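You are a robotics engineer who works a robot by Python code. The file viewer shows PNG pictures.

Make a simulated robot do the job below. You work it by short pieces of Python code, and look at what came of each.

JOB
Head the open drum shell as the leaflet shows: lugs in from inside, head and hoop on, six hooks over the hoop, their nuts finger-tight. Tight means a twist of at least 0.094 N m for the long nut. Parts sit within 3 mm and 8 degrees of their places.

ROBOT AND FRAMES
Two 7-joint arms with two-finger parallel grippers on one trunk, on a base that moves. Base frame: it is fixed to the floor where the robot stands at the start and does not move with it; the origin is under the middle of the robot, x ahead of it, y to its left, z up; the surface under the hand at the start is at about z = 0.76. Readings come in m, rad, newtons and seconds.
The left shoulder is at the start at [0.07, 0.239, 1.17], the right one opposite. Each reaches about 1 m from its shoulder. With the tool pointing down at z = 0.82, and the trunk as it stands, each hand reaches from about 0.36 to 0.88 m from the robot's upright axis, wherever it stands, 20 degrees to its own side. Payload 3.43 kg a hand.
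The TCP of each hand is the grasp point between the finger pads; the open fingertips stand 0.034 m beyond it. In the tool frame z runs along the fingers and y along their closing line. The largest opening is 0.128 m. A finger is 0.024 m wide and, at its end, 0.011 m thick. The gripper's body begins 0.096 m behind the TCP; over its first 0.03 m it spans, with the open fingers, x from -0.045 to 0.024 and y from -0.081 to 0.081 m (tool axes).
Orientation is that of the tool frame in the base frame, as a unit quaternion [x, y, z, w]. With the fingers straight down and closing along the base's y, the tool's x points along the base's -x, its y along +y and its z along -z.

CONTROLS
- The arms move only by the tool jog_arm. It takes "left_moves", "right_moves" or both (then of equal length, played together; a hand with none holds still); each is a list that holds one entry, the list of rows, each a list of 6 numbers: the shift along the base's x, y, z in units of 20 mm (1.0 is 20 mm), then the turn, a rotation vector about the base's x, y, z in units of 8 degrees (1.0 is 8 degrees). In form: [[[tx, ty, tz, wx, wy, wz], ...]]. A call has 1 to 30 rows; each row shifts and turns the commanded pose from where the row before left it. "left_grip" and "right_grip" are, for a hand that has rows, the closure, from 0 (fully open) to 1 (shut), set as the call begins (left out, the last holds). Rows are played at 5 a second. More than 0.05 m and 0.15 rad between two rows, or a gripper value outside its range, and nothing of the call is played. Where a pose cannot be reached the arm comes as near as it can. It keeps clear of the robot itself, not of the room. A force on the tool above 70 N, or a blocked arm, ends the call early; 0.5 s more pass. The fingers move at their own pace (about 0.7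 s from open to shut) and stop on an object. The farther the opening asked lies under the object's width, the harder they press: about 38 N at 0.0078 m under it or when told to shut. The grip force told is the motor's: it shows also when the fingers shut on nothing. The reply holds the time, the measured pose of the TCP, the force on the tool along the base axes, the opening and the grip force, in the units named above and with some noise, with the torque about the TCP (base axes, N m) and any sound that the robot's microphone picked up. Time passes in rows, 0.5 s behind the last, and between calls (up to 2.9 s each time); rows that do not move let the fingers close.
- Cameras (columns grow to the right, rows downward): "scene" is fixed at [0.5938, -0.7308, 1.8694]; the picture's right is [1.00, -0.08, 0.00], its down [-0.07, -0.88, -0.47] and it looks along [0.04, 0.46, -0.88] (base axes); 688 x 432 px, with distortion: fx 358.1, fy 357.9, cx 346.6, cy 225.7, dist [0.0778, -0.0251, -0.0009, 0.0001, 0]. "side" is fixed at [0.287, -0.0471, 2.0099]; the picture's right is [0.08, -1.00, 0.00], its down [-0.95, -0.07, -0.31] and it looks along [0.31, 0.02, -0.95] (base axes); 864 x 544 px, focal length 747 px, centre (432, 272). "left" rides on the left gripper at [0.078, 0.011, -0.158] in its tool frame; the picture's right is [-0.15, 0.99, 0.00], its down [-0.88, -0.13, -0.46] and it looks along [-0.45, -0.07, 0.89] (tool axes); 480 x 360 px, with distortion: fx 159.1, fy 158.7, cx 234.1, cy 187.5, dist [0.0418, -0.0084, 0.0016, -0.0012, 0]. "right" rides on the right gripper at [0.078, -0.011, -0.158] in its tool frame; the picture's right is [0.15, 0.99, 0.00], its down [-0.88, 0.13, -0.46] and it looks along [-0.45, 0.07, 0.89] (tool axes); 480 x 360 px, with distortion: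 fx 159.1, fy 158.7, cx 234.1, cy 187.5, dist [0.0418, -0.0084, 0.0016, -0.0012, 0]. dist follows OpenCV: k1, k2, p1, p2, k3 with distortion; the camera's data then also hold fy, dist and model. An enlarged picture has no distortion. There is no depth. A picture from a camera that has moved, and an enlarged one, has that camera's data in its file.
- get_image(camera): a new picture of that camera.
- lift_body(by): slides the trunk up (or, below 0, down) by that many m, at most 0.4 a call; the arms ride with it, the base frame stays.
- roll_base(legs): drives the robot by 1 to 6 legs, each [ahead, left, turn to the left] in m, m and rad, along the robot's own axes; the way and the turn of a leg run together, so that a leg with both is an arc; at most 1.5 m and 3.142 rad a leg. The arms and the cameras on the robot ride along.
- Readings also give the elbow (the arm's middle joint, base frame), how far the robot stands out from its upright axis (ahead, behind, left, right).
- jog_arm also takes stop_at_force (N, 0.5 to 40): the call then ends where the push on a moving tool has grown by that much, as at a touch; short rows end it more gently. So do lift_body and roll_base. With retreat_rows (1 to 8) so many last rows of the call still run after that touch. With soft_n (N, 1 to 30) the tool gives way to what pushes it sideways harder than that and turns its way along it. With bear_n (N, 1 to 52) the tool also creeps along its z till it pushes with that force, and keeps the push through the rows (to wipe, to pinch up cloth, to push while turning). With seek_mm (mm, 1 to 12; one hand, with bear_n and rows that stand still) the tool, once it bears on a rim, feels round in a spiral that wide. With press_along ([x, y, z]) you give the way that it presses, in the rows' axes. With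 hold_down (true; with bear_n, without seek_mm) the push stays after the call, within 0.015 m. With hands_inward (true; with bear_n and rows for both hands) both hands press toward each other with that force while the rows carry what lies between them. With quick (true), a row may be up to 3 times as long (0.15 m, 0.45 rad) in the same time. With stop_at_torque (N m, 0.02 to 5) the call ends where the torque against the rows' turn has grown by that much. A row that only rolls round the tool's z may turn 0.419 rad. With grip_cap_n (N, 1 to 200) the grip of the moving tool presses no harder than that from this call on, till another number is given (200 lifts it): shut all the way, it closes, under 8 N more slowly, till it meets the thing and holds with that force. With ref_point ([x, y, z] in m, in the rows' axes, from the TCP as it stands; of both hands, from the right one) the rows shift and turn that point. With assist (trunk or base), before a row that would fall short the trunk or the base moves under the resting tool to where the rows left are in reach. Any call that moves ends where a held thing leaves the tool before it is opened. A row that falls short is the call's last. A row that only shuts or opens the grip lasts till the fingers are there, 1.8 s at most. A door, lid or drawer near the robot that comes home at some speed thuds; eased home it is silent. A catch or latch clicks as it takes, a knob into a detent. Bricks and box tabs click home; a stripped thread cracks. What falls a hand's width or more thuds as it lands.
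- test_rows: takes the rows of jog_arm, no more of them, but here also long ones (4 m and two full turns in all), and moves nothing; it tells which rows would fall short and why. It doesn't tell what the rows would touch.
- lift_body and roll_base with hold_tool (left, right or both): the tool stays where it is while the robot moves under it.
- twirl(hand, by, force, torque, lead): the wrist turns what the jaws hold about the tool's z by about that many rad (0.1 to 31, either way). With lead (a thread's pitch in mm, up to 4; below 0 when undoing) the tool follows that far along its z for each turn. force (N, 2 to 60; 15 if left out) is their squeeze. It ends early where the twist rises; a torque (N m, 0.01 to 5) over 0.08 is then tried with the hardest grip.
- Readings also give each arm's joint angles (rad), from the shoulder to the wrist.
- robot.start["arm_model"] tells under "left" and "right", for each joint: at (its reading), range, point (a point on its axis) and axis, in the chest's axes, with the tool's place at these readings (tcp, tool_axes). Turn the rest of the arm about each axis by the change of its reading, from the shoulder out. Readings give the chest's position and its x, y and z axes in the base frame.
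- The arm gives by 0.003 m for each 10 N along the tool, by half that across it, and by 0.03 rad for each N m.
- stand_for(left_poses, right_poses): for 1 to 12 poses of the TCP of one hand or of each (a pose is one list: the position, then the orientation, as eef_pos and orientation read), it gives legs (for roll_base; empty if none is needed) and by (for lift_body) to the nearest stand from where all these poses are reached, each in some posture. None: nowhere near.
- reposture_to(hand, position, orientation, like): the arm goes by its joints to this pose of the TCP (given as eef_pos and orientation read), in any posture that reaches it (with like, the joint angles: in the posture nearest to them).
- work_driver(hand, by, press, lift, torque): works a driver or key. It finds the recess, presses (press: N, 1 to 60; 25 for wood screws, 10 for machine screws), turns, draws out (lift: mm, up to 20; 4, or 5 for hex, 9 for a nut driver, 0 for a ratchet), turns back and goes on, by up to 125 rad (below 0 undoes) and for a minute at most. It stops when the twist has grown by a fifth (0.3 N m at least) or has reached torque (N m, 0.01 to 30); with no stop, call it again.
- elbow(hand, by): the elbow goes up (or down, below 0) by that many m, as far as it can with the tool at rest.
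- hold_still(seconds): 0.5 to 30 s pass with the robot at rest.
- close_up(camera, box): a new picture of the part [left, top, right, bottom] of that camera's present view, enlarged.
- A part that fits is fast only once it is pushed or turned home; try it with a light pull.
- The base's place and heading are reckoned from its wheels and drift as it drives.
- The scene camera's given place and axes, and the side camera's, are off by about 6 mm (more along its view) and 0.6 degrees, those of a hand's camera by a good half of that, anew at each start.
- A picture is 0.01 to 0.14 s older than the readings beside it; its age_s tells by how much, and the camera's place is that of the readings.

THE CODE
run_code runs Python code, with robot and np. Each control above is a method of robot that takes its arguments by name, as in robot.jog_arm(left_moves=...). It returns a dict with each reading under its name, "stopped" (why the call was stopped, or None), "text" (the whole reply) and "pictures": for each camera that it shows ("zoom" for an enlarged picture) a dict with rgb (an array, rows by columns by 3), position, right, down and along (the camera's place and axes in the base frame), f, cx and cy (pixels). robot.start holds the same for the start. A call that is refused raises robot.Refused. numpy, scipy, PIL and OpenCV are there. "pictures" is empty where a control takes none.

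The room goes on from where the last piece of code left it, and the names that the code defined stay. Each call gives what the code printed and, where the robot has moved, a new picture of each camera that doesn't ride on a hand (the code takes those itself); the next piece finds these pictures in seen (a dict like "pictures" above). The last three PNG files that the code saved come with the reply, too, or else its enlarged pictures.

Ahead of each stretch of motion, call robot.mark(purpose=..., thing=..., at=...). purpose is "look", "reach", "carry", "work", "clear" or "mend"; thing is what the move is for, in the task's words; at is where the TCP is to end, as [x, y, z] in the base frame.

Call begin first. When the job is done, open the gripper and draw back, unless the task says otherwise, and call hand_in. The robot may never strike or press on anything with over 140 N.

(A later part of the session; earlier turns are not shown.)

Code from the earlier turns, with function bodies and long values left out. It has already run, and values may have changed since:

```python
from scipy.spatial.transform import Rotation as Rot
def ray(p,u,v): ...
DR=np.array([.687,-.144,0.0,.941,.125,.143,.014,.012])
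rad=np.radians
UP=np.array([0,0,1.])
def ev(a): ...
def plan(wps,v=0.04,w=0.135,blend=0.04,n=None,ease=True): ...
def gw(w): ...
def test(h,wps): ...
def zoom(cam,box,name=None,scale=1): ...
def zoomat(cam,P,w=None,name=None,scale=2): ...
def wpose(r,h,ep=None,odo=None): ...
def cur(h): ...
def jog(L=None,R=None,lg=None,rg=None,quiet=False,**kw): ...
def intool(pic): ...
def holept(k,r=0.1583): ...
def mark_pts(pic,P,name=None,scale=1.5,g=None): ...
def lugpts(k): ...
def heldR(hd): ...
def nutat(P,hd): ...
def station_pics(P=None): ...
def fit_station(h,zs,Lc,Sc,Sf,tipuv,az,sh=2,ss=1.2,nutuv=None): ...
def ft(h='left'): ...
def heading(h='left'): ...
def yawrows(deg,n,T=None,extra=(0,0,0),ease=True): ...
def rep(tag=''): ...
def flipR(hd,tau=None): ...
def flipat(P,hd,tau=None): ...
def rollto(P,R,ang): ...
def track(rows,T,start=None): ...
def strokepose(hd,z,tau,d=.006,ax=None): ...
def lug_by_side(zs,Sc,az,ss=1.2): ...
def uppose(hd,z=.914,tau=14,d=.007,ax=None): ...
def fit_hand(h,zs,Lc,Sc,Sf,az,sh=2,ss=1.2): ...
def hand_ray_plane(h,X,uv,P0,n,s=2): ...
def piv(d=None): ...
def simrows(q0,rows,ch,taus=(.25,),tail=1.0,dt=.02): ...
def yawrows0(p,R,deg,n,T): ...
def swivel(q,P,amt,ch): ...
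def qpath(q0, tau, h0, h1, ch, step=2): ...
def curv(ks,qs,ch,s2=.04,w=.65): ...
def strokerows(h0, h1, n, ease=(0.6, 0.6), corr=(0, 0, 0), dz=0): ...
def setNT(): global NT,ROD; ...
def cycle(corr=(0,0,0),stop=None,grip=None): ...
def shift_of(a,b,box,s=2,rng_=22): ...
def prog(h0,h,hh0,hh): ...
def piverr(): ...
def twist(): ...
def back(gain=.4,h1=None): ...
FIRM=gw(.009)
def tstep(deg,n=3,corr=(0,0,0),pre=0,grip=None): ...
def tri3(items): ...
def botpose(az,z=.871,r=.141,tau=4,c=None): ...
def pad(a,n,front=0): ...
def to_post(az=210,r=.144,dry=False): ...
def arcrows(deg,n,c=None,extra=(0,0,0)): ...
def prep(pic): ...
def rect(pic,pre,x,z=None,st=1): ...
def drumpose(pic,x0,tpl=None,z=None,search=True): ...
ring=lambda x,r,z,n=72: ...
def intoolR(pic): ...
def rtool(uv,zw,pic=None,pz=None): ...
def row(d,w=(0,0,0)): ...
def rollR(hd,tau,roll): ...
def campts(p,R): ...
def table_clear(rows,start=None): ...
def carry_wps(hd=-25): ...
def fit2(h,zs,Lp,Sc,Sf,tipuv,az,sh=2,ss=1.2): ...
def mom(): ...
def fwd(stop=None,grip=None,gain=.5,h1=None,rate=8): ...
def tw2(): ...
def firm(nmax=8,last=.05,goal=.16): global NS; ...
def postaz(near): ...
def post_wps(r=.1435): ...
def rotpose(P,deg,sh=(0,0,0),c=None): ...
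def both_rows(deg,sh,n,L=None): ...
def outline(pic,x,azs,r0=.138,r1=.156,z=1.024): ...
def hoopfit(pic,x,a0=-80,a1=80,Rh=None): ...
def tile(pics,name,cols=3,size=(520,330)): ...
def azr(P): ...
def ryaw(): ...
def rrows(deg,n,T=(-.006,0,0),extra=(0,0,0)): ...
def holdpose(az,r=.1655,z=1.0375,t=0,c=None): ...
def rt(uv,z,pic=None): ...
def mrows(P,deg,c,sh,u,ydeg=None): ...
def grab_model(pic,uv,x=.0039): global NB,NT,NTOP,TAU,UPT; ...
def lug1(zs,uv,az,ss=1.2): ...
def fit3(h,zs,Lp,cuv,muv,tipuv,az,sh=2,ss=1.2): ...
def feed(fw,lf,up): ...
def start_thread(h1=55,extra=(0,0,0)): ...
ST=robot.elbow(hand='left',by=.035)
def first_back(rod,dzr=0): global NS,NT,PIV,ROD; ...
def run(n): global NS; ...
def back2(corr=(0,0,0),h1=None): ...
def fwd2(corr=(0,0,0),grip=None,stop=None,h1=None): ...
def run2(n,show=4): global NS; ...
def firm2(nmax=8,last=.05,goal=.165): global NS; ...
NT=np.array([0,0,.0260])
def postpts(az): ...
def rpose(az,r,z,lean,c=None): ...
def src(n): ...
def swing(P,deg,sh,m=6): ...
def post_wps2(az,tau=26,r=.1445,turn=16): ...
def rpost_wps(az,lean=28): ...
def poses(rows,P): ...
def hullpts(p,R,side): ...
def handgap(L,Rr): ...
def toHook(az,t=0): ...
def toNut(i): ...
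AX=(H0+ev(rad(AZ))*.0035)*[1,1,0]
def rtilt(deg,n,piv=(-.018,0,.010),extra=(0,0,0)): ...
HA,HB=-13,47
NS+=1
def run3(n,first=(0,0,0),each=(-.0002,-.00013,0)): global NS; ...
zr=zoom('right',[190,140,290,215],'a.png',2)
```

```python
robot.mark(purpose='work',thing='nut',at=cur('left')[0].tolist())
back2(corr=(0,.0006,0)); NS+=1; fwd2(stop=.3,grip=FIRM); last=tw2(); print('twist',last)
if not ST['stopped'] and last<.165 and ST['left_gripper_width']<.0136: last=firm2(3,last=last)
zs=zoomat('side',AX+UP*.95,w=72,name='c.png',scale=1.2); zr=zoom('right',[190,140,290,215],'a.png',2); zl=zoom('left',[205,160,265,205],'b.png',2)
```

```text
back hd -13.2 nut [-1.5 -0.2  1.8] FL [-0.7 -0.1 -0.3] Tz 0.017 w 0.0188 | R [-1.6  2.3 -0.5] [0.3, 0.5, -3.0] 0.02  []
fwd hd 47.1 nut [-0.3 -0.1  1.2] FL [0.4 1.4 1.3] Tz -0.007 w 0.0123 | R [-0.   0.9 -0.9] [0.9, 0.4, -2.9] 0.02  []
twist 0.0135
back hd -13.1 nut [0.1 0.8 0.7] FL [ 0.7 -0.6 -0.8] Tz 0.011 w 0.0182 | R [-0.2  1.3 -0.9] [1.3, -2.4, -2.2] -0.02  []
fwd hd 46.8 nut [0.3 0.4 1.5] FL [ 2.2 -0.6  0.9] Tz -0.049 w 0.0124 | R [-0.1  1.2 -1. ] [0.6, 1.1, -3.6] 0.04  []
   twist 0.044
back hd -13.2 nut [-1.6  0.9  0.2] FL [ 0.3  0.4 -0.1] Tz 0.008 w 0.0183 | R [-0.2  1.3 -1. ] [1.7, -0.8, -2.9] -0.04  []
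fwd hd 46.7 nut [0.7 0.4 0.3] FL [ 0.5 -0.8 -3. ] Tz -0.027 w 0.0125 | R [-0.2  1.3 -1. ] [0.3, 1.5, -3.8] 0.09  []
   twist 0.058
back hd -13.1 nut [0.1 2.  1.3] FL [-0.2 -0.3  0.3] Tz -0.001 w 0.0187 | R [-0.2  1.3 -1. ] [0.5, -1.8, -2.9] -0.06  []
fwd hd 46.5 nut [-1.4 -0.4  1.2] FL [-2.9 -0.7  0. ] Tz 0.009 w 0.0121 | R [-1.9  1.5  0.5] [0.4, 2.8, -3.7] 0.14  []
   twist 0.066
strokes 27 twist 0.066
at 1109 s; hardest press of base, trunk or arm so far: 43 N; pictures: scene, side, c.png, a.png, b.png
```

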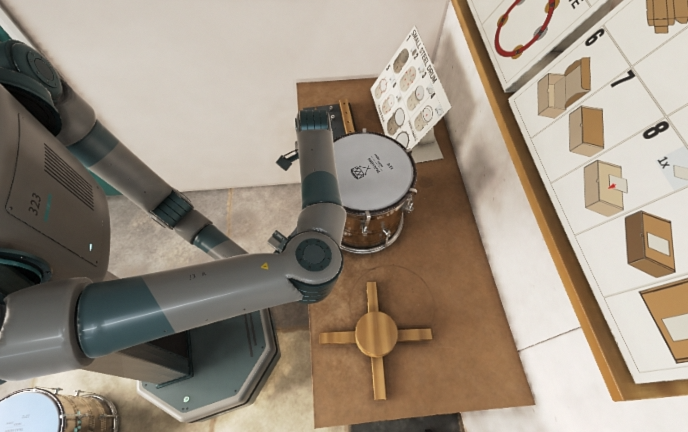

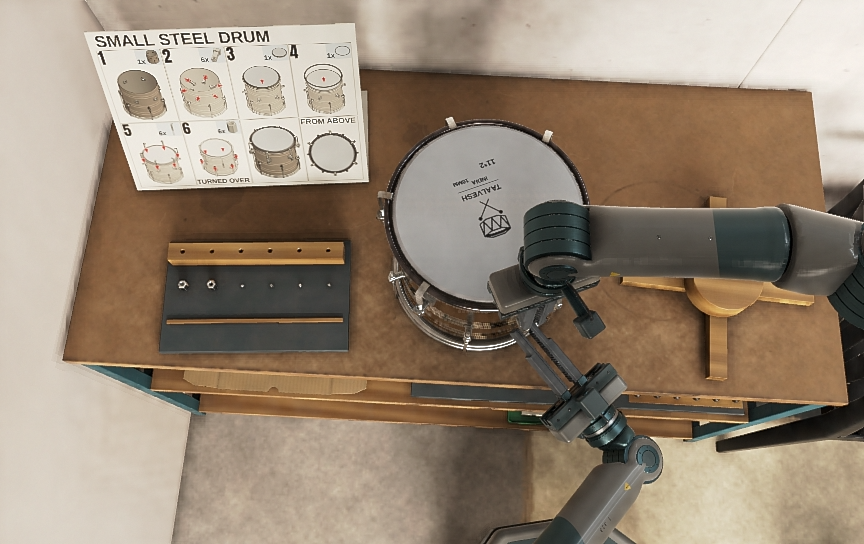

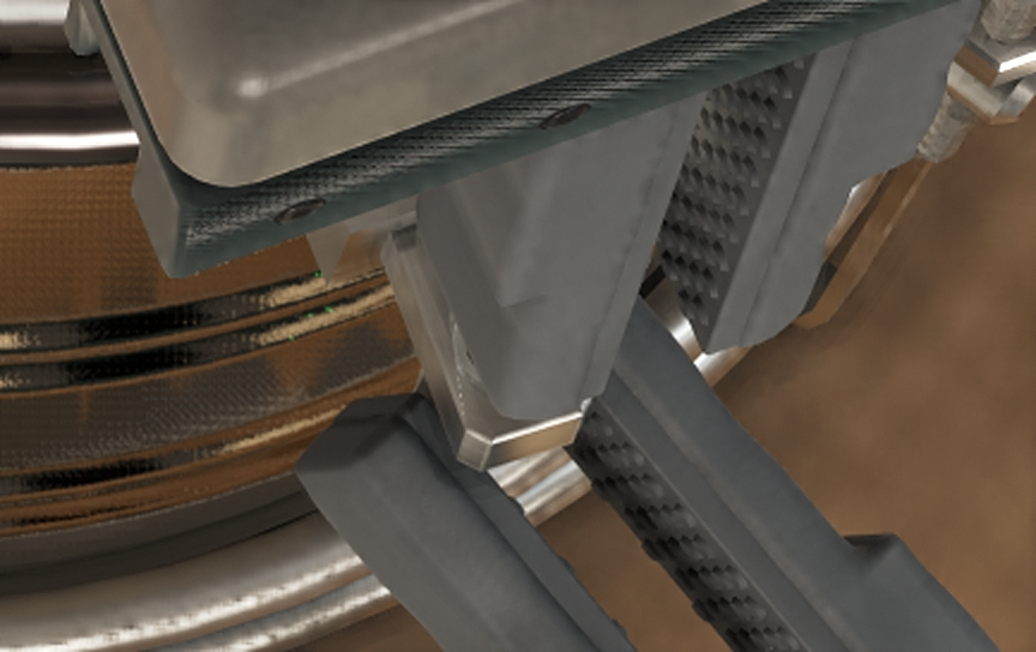

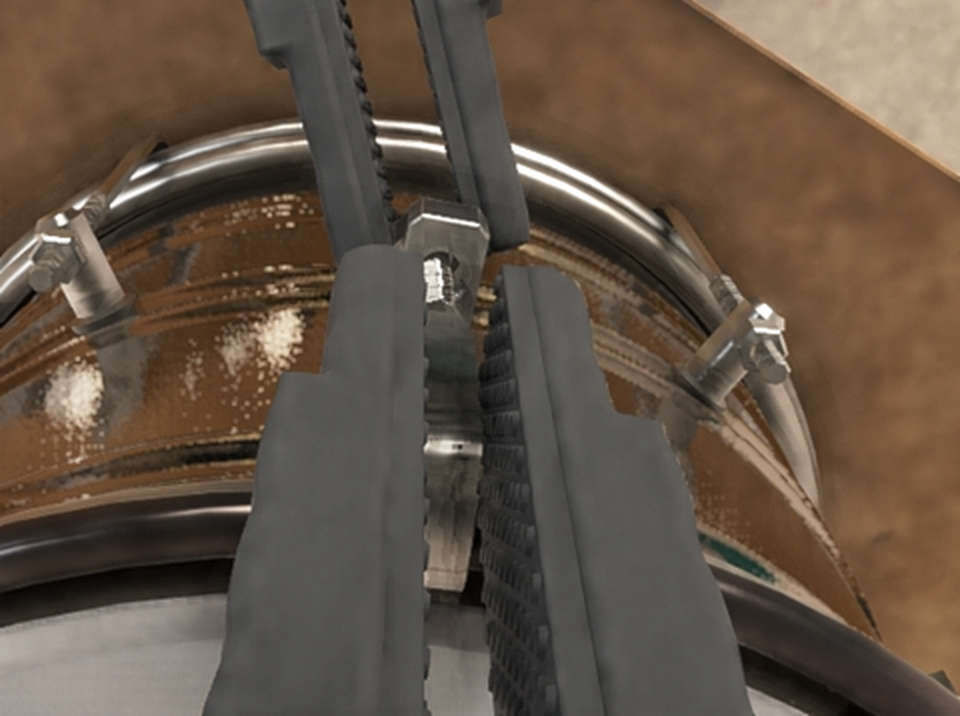

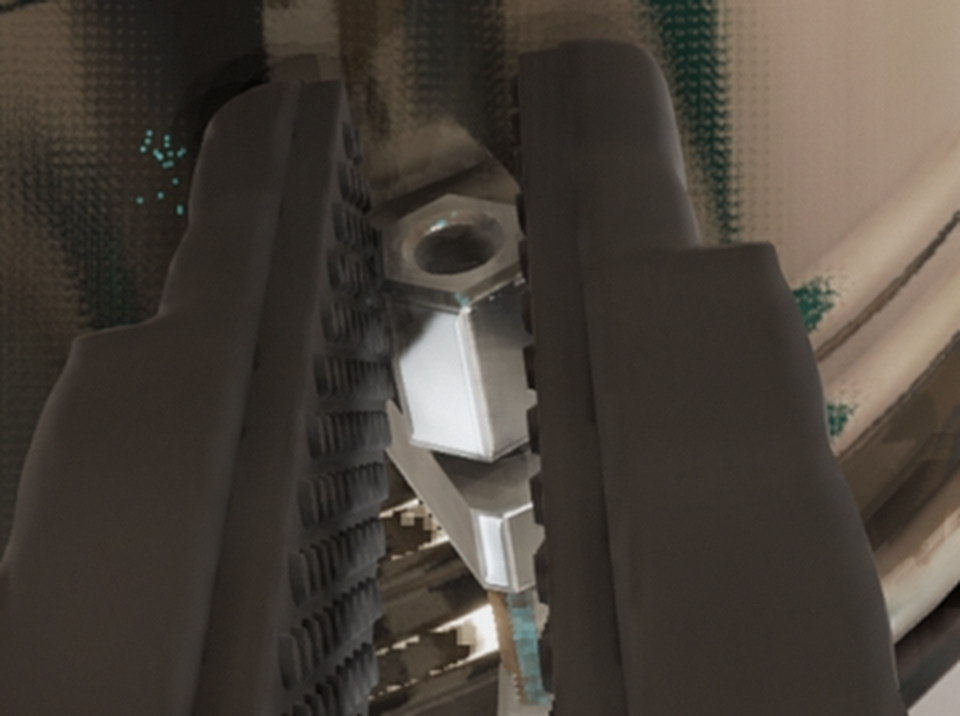

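```python
robot.mark(purpose='work',thing='nut',at=cur('left')[0].tolist())
def firm3(nmax,first=(0,0,0),goal=.11):
    global NS
    for i in range(nmax):
        back2(corr=np.array([-.0002,-.0001,0])+(np.array(first) if i==0 else 0)); NS+=1
        s=fwd2(stop=.3,grip=FIRM); tl=-mom()[2]; print('   twist L %.3f'%tl)
        if s or tl>goal or 'leant' in ST['text'] or ST['left_gripper_width']>.0134: break
    print('strokes',NS); return tl
firm3(4,first=(-.0008,.0003,.0007))
zs=zoomat('side',AX+UP*.95,w=72,name='c.png',scale=1.2); zr=zoom('right',[190,140,290,215],'a.png',2); zl=zoom('left',[205,160,265,205],'b.png',2)
```

```text
back hd -13.2 nut [-1.5  1.7  2.2] FL [ 0.3  0.4 -0.3] Tz -0.012 w 0.0184 | R [-1.9  1.5  0.5] [0.3, -0.1, -3.5] 0.01  []
fwd hd 46.5 nut [-1.1 -1.2  0.7] FL [ 3.3 -2.2 -2.1] Tz -0.020 w 0.0124 | R [-1.9  1.5  0.4] [-0.1, 3.1, -4.0] 0.15  []
   twist L 0.020
back hd -13.2 nut [-1.9  3.   2.3] FL [ 1.  -0.4 -0.6] Tz 0.024 w 0.0183 | R [-1.9  1.5  0.4] [1.2, 0.2, -3.3] 0.0  []
fwd hd 46.4 nut [-1.6 -0.7  2.5] FL [ 3.  -1.1 -0.5] Tz -0.065 w 0.0124 | R [-2.   1.7  0.4] [-0.1, 2.5, -3.9] 0.12  []
   twist L 0.065
back hd -13.2 nut [-1.   0.6  1.2] FL [ 0.   0.4 -0.3] Tz 0.020 w 0.0185 | R [-2.   1.7  0.4] [0.3, -0.2, -3.1] 0.07  []
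fwd hd 46.2 nut [-0.4 -0.3  1.7] FL [ 2.3 -1.4  0.4] Tz -0.103 w 0.0125 | R [-1.9  1.5  0.3] [-0.6, 1.7, -4.9] 0.12  []
   twist L 0.103
back hd -13.1 nut [-0.8 -0.2  0.3] FL [-1.3 -1.2 -1.2] Tz 0.057 w 0.0184 | R [-2.   1.5  0.3] [1.4, 0.1, -4.0] 0.02  []
fwd hd 46.9 nut [-0.2 -0.6  2.2] FL [-0.2 -2.8  1. ] Tz 0.015 w 0.0135 | R [-2.   1.5  0.3] [0.2, 4.0, -4.1] 0.11  []
   twist L -0.015
strokes 31
at 1130 s; hardest press of base, trunk or arm so far: 43 N; pictures: scene, side, c.png, a.png, b.png
```

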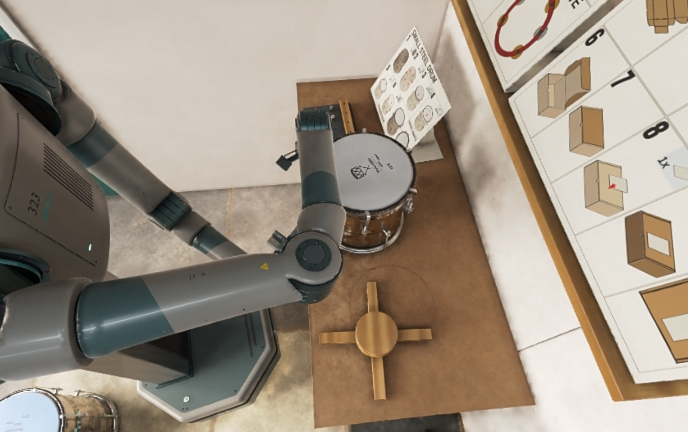

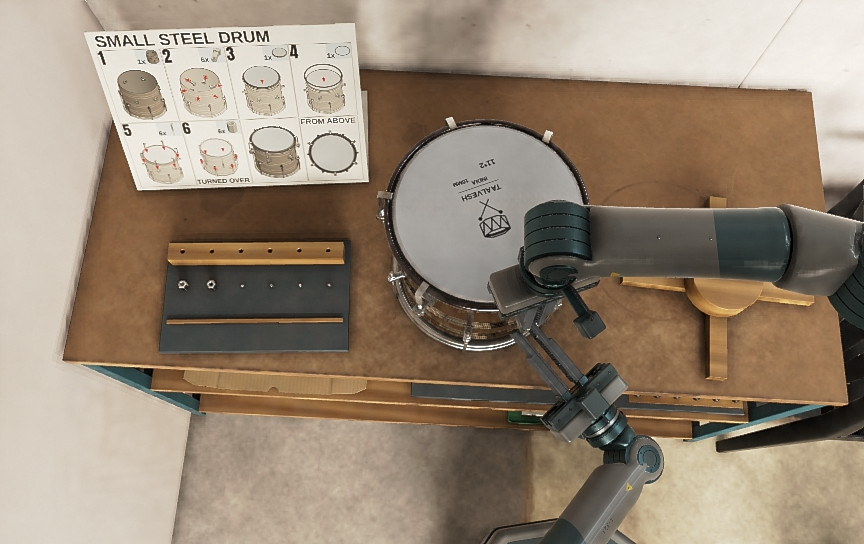

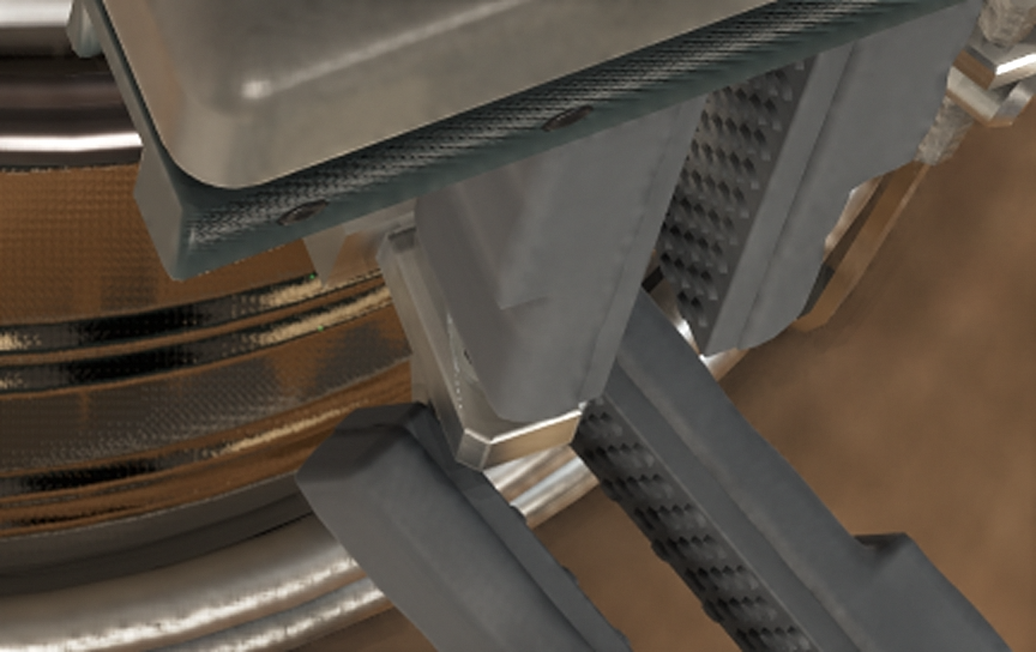

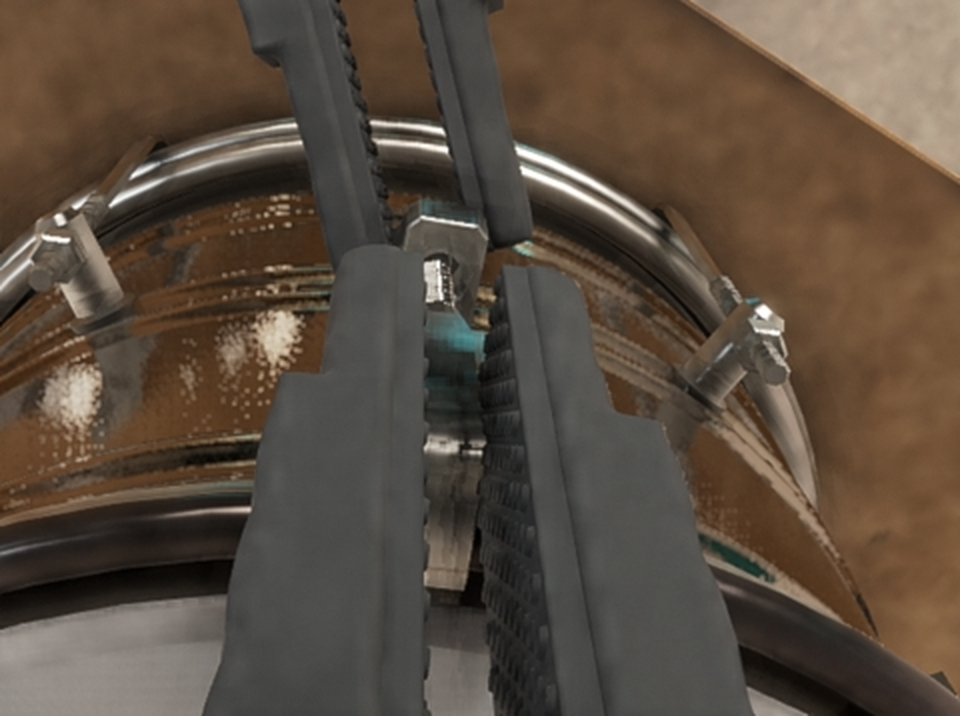

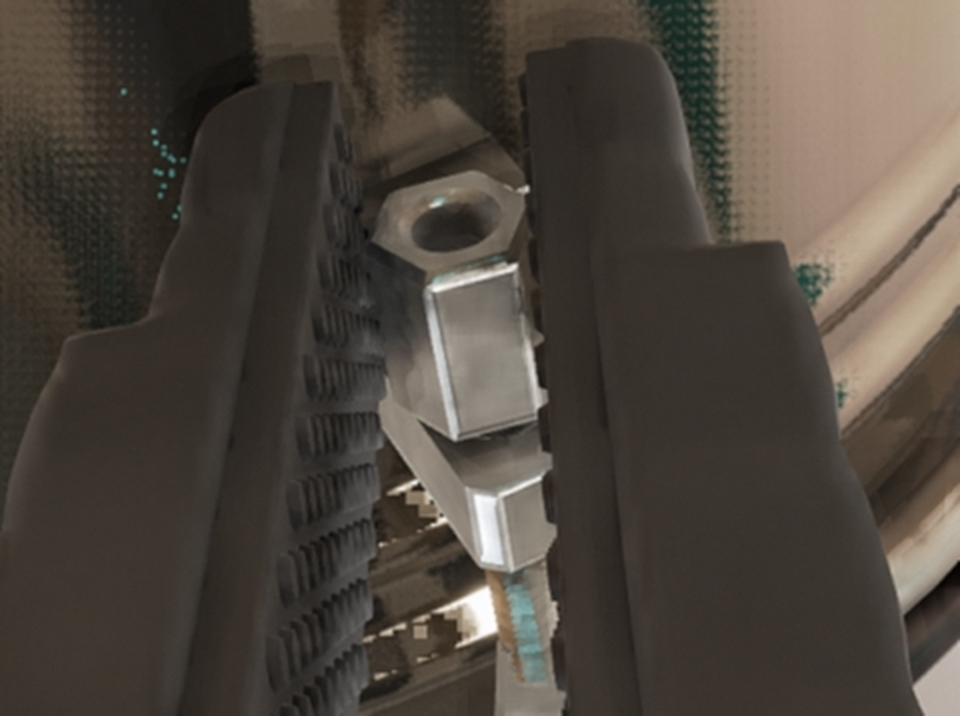

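```python
def hexang(pic,V,zb=None):
    p,R=wpose(pic['st'],'left'); ih=intool(pic); P=[]
    zb=(p+R@NT)[2]-.002 if zb is None else zb
    for u,v in V:
        o,d=ray(ih,u/2,v/2); o=p+R@o; d=R@d; P.append(o+d*(zb-o[2])/d[2])
    P=np.array(P); c=P.mean(0); a=np.arctan2(P[:,1]-c[1],P[:,0]-c[0]); ang=np.degrees(np.angle(np.exp(6j*a).sum()))/6
    print('centre in tool',(R.T@(c-p)).round(4),'radius',np.hypot(*(P-c)[:,:2].T).mean().round(4),'vertex headings',[round(ang+60*k,1) for k in(-1,0,1)]); return ang,c
ang,c=hexang(zl,[(432,280),(510,256),(527,192),(472,172),(392,192),(372,240)])
print(heading(),(cur('left')[0]+cur('left')[1]@NT-c).round(4))
```

```text
centre in tool [0.0018 0.0007 0.0255] radius 0.0066 vertex headings [np.float64(-56.4), np.float64(3.6), np.float64(63.6)]
46.8841648952315 [ 0.0008 -0.0001  0.002 ]
at 1130 s; hardest press of base, trunk or arm so far: 43 N; pictures: none, as the robot has not moved
```

```python
robot.mark(purpose='work',thing='nut',at=cur('left')[0].tolist())
back2(corr=np.array([-.0005,-.0005,0])+ev(rad(3))*.0015,h1=3); NT=np.array([0,0,.0243])
t=tstep(12,n=3,pre=2,grip=gw(.005))
if t<.17 and not ST['stopped']: t=tstep(12,n=3,grip=gw(.005))
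zl=zoom('left',[205,160,265,205],'b.png',2); zr=zoom('right',[190,140,290,215],'a.png',2)
```

```text
back hd 3.0 nut [-0.8  1.   1.9] FL [ 0.  -1.1  0.6] Tz 0.008 w 0.0187 | R [-2.   1.5  0.3] [0.3, -0.7, -4.7] 0.03  []
hd 14.2 twist L 0.213 R 0.270 F [ 0.04 -0.74  0.15] [-0.41, -0.26, -4.15] w 0.0128 27.9  []
at 1134 s; hardest press of base, trunk or arm so far: 43 N; pictures: scene, side, b.png, a.png
```

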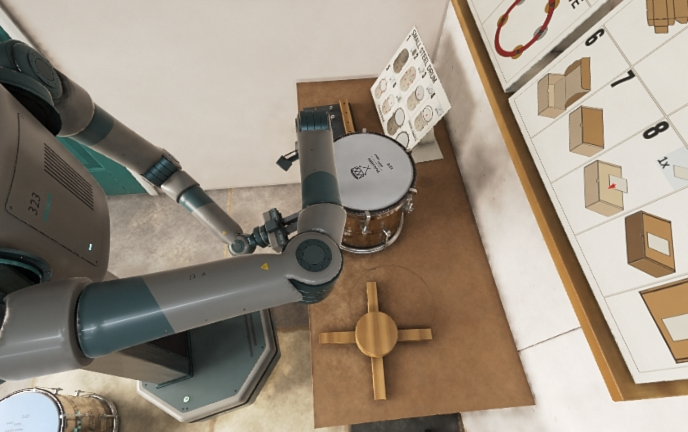

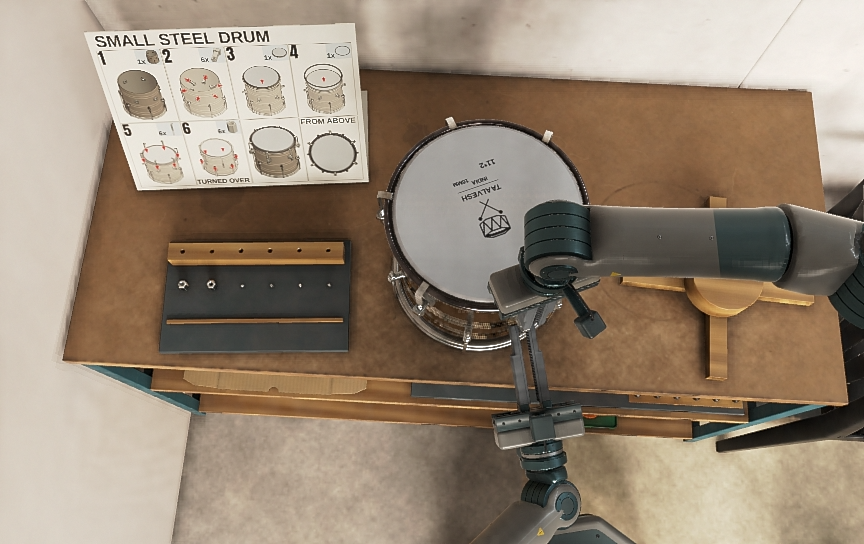

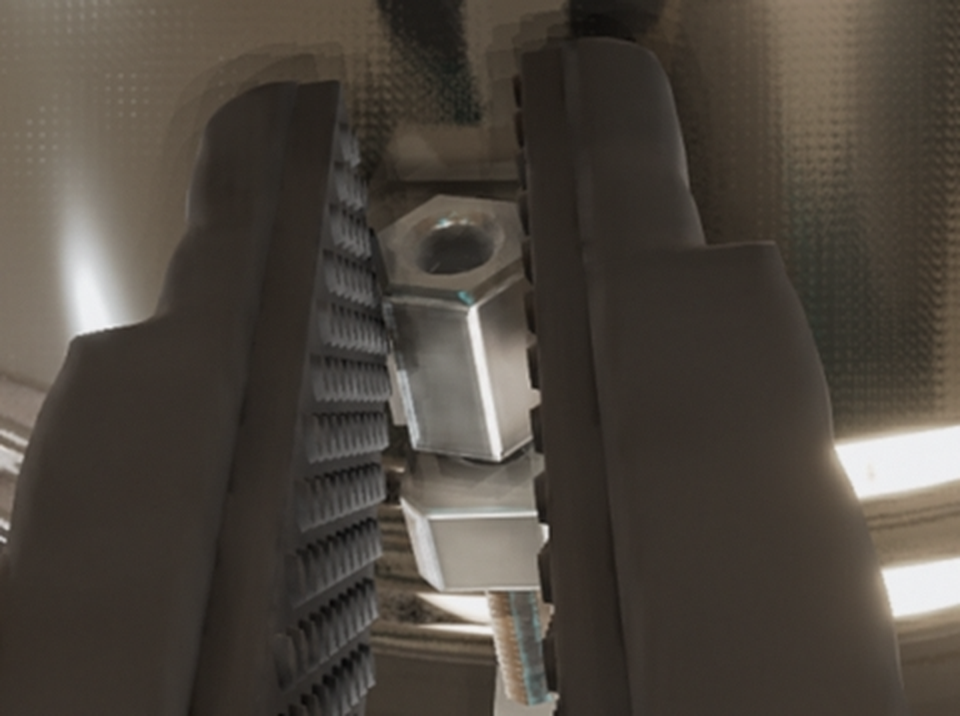

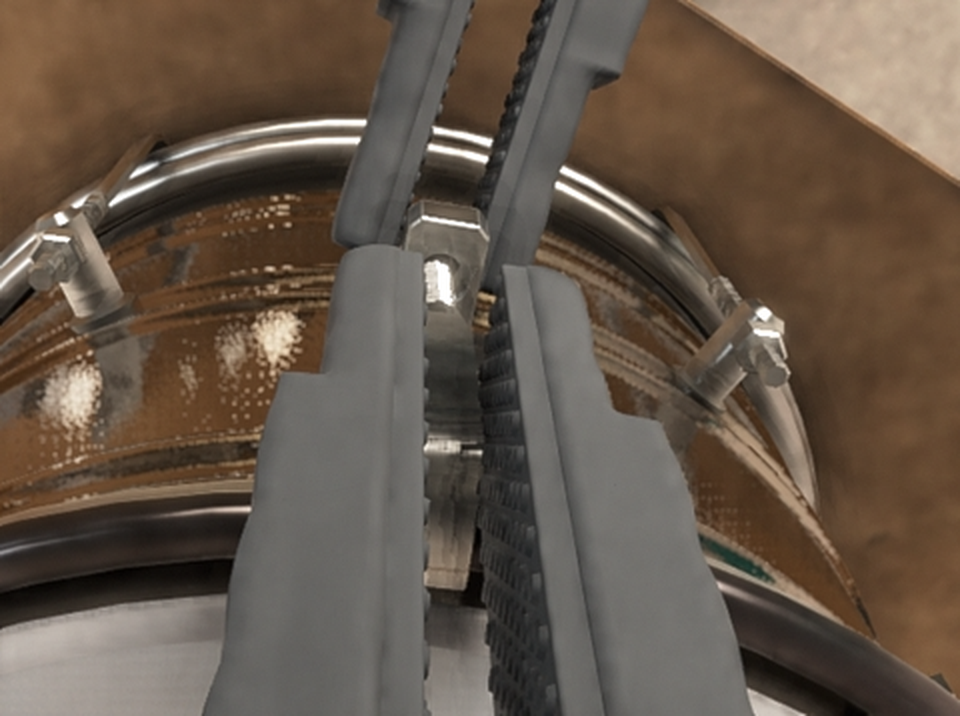

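```python
zs3=zoom('side',[390,100,650,380]); x=hoopfit(zs3,DR[:3],-20,170); xl=drumpose(zs3,DR[:3]+[.009,.002,0])
DR[:3]=[0.7040,-0.0998,rad(-155.4)]
azL=postaz(175); azR=postaz(235); print(azL,azR)
mark_pts(zs3,np.r_[postpts(azL)+[0,0,.005],postpts(azR)+[0,0,.005],postpts(azL-60)+[0,0,.005],lugpts(5),lugpts(4)],'c.png',1.3)
def post_wps3(az,tau=26,r=.1445):
    p,R=cur('left'); h=heading(); P=botpose(az,z=.876,r=r,tau=tau); Pp=botpose(az,z=.878,r=.178,tau=tau)
    b=p-ev(rad(h))*.03-UP*.003
    return [(b,R,.01),((b+Pp[0])/2-ev(rad((h+az-180)/2))*.012+UP*.004,rollR((h+az-180)/2,5,-90)),Pp,P]
W=post_wps3(azL); S=swing(W[-1],-60,(0,0,0)); print(test('left',W+S)[:400])
rowsL=plan([cur('left')]+W[:3],w=.145); print(len(rowsL),table_clear(rowsL).min())
WR=rpost_wps(azR); WR[2]=rpose(azR,.178,.895,28); WR[3]=rpose(azR,.1525,.865,28); print(test('right',WR+swing(WR[-1],-60,(0,0,0)))[:400])
rowsR=plan([cur('right')]+WR[:3],v=.03,w=.11,blend=.02); n=len(rowsL)+2; print(handgap(pad(rowsL,n,2),pad(rowsR,n,n-len(rowsR))))
```

```text
hoop [ 0.7014 -0.0988  0.1491] 74 rms 0.00015
drum [ 0.7126 -0.0978] deg -156.11 corr 0.97
174.1 234.1
every row is in reach
25 0.093
every row is in reach
[0.07  0.07  0.071 0.073 0.07  0.068 0.067 0.065 0.065 0.065 0.066 0.068 0.07  0.074 0.077 0.08  0.081 0.083 0.089 0.09  0.091 0.096 0.104 0.11  0.112 0.116
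 0.118]
at 1134 s; hardest press of base, trunk or arm so far: 43 N; pictures: scene, side, c.png
```

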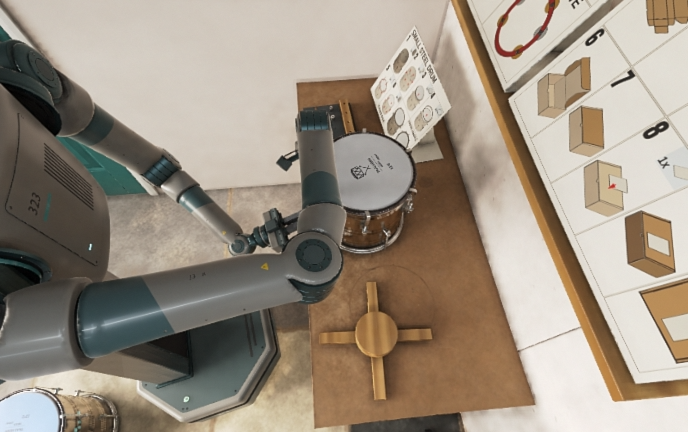

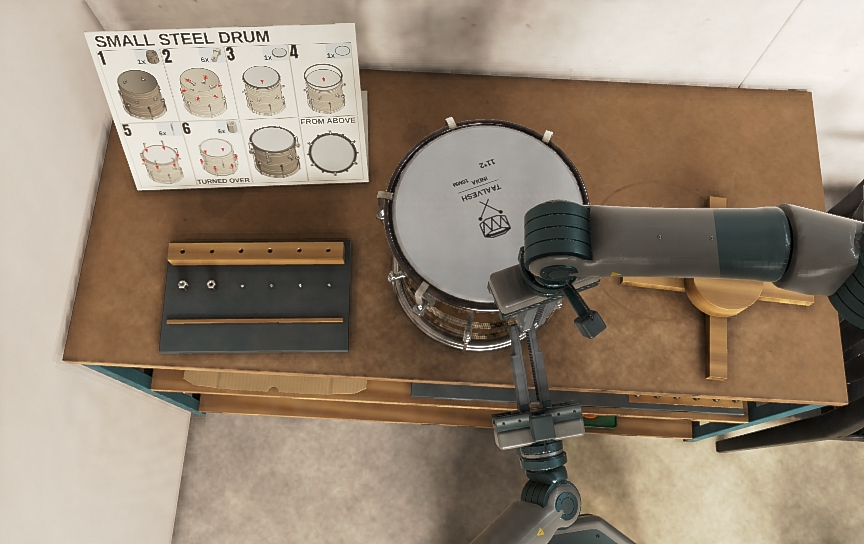

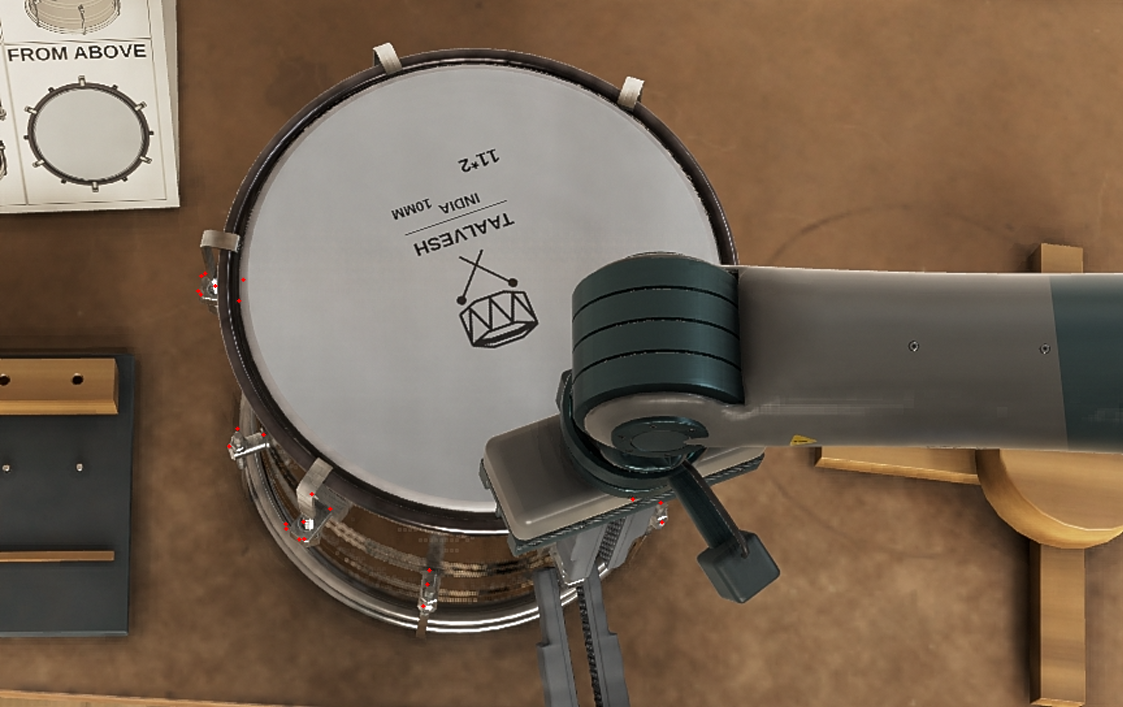

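```python
robot.mark(purpose='reach',thing='drum shell',at=W[2][0].tolist())
jog(pad(rowsL,n,2),pad(rowsR,n,n-len(rowsR)),lg=gw(.027),rg=gw(.03),quiet=True)
def flags(): return (ST['stopped'],[l for l in ST['text'].split('\n') if any(k in l for k in('leant','short','sound','heard','thud','click'))])
print(flags())
for h,T in(('left',W[2]),('right',WR[2])): p,R=cur(h); print(h,(p-T[0]).round(4),np.degrees(Rot.from_matrix(R@T[1].T).as_rotvec()).round(1),ST[h+'_ft_force'],ST[h+'_joint angles'])
zl=zoom('left',[180,130,290,212],'a.png',2); zr=zoom('right',[190,125,300,207],'b.png',2)
zs=zoomat('side',holept(0)+UP*.03,w=72); mark_pts(zs,lugpts(0),'c.png',1.2);
```

```text
(None, [])
left [0.0015 0.0011 0.0006] [-0.3  0.5 -0.5] [-0.7, 0.6, 0.0] [0.541, 0.885, -1.506, 2.021, -0.616, -0.874, -1.499]
right [ 0.0001  0.0003 -0.0014] [ 0.2  0.2 -0.3] [-0.5, 0.8, -0.3] [1.183, 0.449, -1.777, 1.841, -2.424, 0.991, -2.201]
at 1141 s; hardest press of base, trunk or arm so far: 43 N; pictures: scene, side, a.png, b.png, c.png
```

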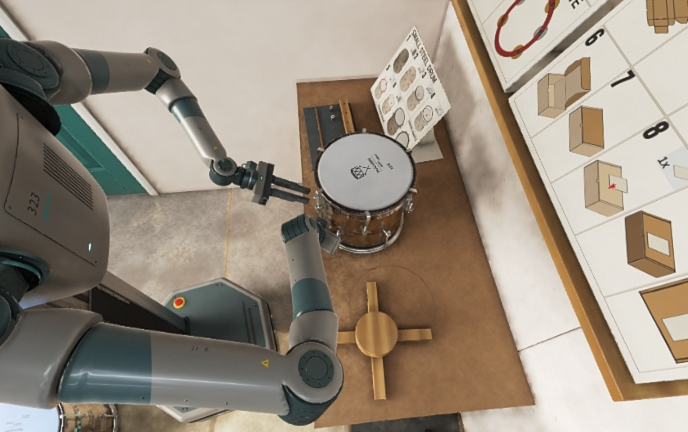

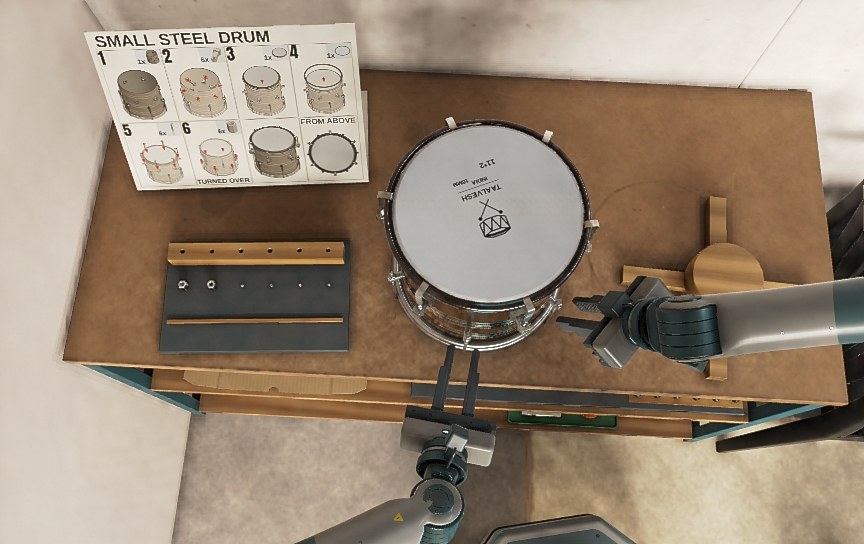

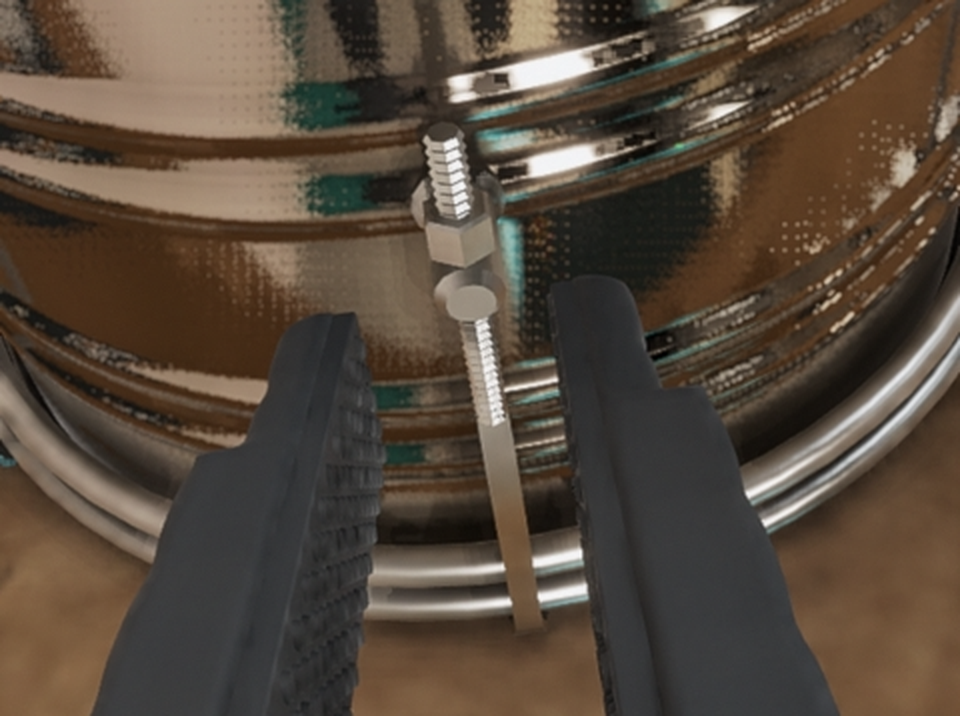

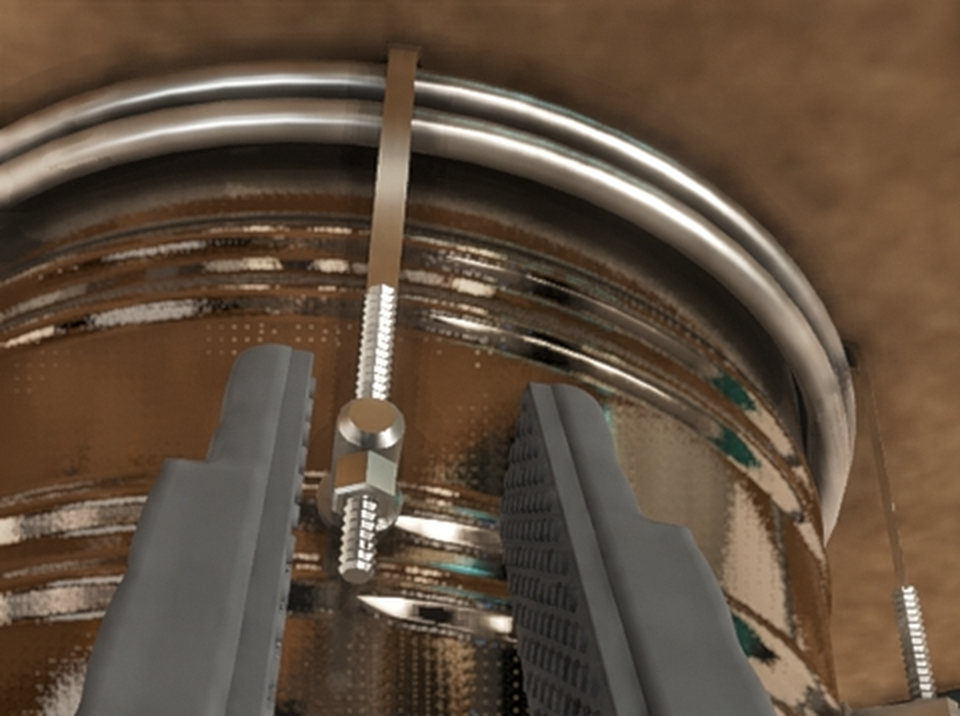

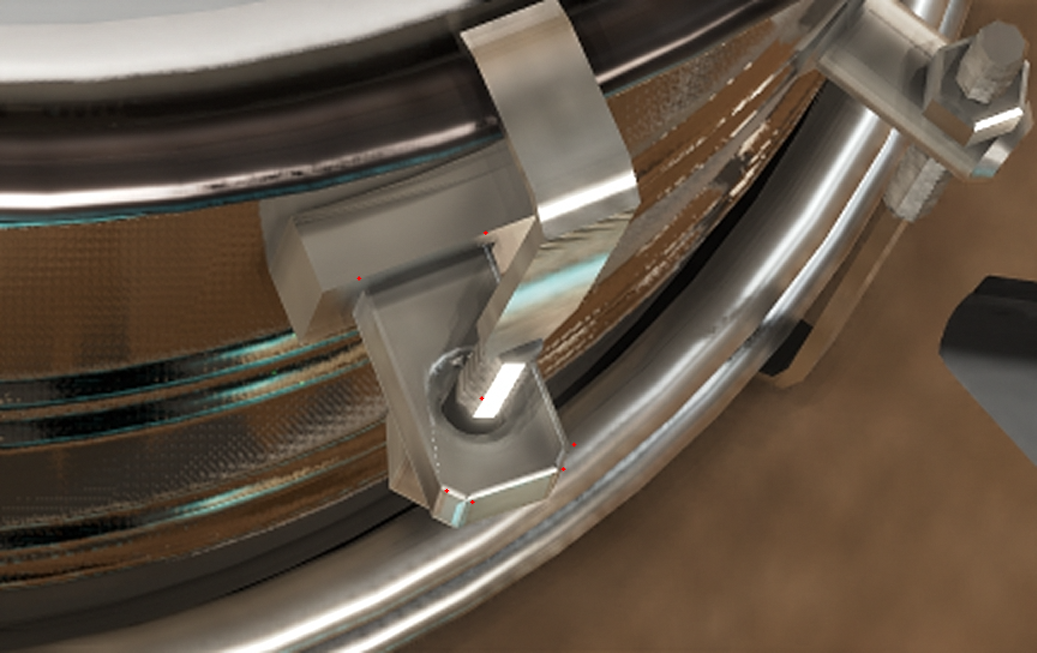

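```python
def posts_in(uvl,uvr):
    off={}
    for h,pic,it,uv in(('left',zl,intool,uvl),('right',zr,intoolR,uvr)):
        p,R=cur(h); o,d=ray(it(pic),uv[0]/2,uv[1]/2); k=(.876-(p+R@o)[2])/(R@d)[2]; T=o+k*d; off[h]=T[1]; Wd=p+R@T; print(h,(T*1000).round(1),'r',np.hypot(*(Wd-DR[:3])[:2]).round(4))
    PL=botpose(azL,z=.876,r=.1445,tau=26); PR=rpose(azR,.1525,.865,28)
    pl,Rl=cur('left'); pr,Rr=cur('right')
    dl=PL[0]-pl; dl+=Rl[:,1]*(off['left']-dl@Rl[:,1]); dr=PR[0]-pr; dr+=Rr[:,1]*(off['right']-dr@Rr[:,1]); print(dl.round(4),dr.round(4))
    assert abs(off['left'])<.006 and abs(off['right'])<.006
    u=[.3,.4,.3]
    robot.mark(purpose='reach',thing='drum shell',at=(pl+dl).tolist())
    jog([row(dl*f) for f in u],[row(dr*f) for f in u],quiet=True)
    print(ST['left_ft_force'],ST['right_ft_force'],ST['stopped'])
    if np.linalg.norm(ST['left_ft_force'])<3 and np.linalg.norm(ST['right_ft_force'])<3:
        jog(np.zeros((2,6)),np.zeros((2,6)),lg=1,rg=1,quiet=True)
    for h in('left','right'): print(h,cur(h)[0].round(4),ST.get(h+'_mean force'),ST[h+'_ft_torque'],ST[h+'_gripper_width'],ST[h+'_gripper_force'])
    tile([zoom('left',[180,130,290,212]),zoom('right',[190,125,300,207])],'a.png',2,(640,480))
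posts_in((471,302),(371,418))
```

```text
left [ 5.3  2.3 50.1] r 0.1599
right [-6.6 -3.6 57.5] r 0.1602
[ 0.0316 -0.0059 -0.0026] [ 0.0176  0.0183 -0.0286]
[-0.4, -1.2, -1.0] [0.1, 0.1, 0.1] None
left [ 0.5272 -0.0821  0.8913] [0.57, -0.2, -0.25] [0.05, -0.04, 0.37] 0.011 38.8
right [ 0.605  -0.2368  0.8966] [0.54, -0.23, 0.04] [0.0, -0.01, 0.35] 0.0108 37.9
at 1143 s; hardest press of base, trunk or arm so far: 43 N; pictures: scene, side, a.png
```

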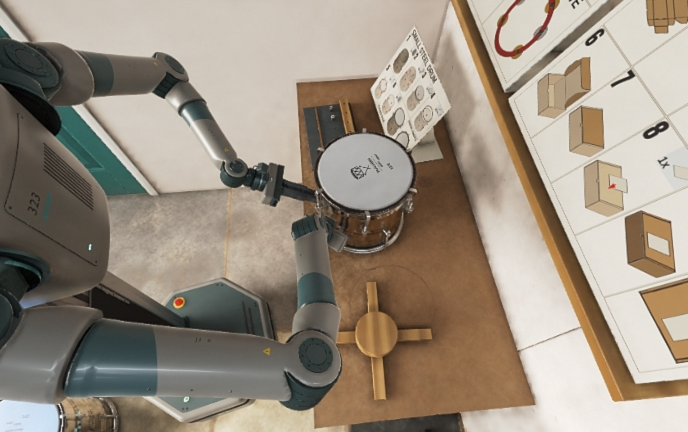

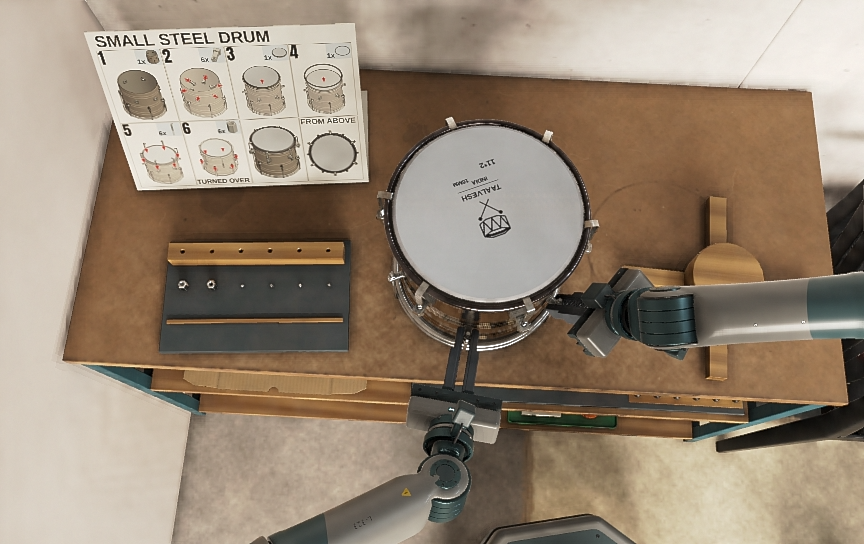

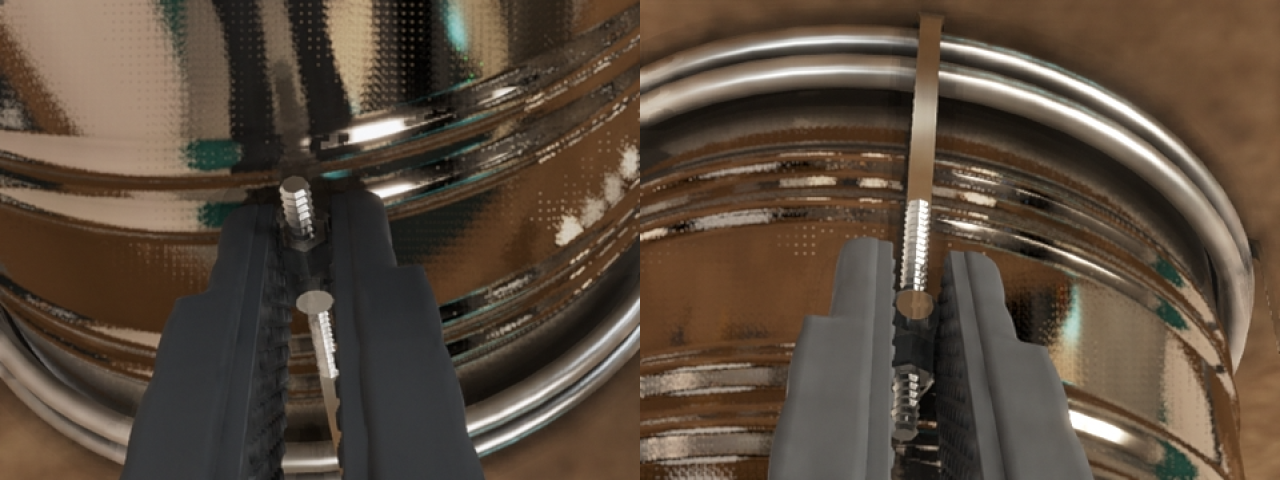

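```python
def turn_drum(deg,sh):
    PL0=cur('left'); PR0=cur('right'); u=np.r_[0,np.cumsum([.5]+[1]*11+[.5])]; u/=u[-1]
    L=mrows(PL0,deg,DR,sh,u); RR=mrows(PR0,deg,DR,sh,u)
    t=robot.test_rows(left_moves=[L.tolist()],right_moves=[RR.tolist()])['text']; print(t[:300])
    if 'short' in t: return
    robot.mark(purpose='work',thing='drum shell',at=rotpose(PL0,deg,sh,DR)[0].tolist())
    jog(L,RR,stop_at_force=20,quiet=True); print(flags())
    for h in('left','right'): print(h,cur(h)[0].round(4),ST[h+'_ft_force'],ST[h+'_ft_torque'],ST[h+'_gripper_width'],ST[h+'_joint angles'])
    print(heading(),ryaw())
turn_drum(-59.7,(-.004,0,0))
zs3=zoom('side',[390,100,650,380],'b.png',1.3); xl=drumpose(zs3,DR[:3]+[0.005,-.003,rad(-60)]); xh=hoopfit(zs3,xl-[.007,-.002,0],-120,120)
DR[:3]=[xh[0]+.001,xh[1]-.002,xl[2]+rad(.6)]; AZ=(np.degrees(DR[2])+60)%360; print(AZ,DR[:3])
zs=zoomat('side',holept(1)+UP*.03,w=72); im=mark_pts(zs,lugpts(1),'a.png',1.2)
zc=zoomat('scene',holept(1)+UP*.03,w=70,name='c.png',scale=1.4)
```

```text
every row is in reach
(None, [])
left [0.6253 0.062  0.89  ] [-3.7, 4.2, 0.7] [-0.15, -0.08, 0.24] 0.0109 [0.78, 0.621, -0.944, 0.705, -0.859, 1.243, -1.868]
right [ 0.5319 -0.0823  0.8967] [2.8, -4.0, -0.3] [-0.2, 0.06, 0.32] 0.0107 [1.028, -0.202, -1.691, 1.281, -2.555, 1.581, -1.232]
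-65.57180186747722 -5.528325582043685
drum [ 0.7096 -0.1018] deg -216.38 corr 0.97
hoop [ 0.7    -0.0978  0.1479] 97 rms 0.00036
204.22447178093736 [ 0.701  -0.0998 -3.766 ]
at 1151 s; hardest press of base, trunk or arm so far: 43 N; pictures: scene, side, b.png, a.png, c.png
```

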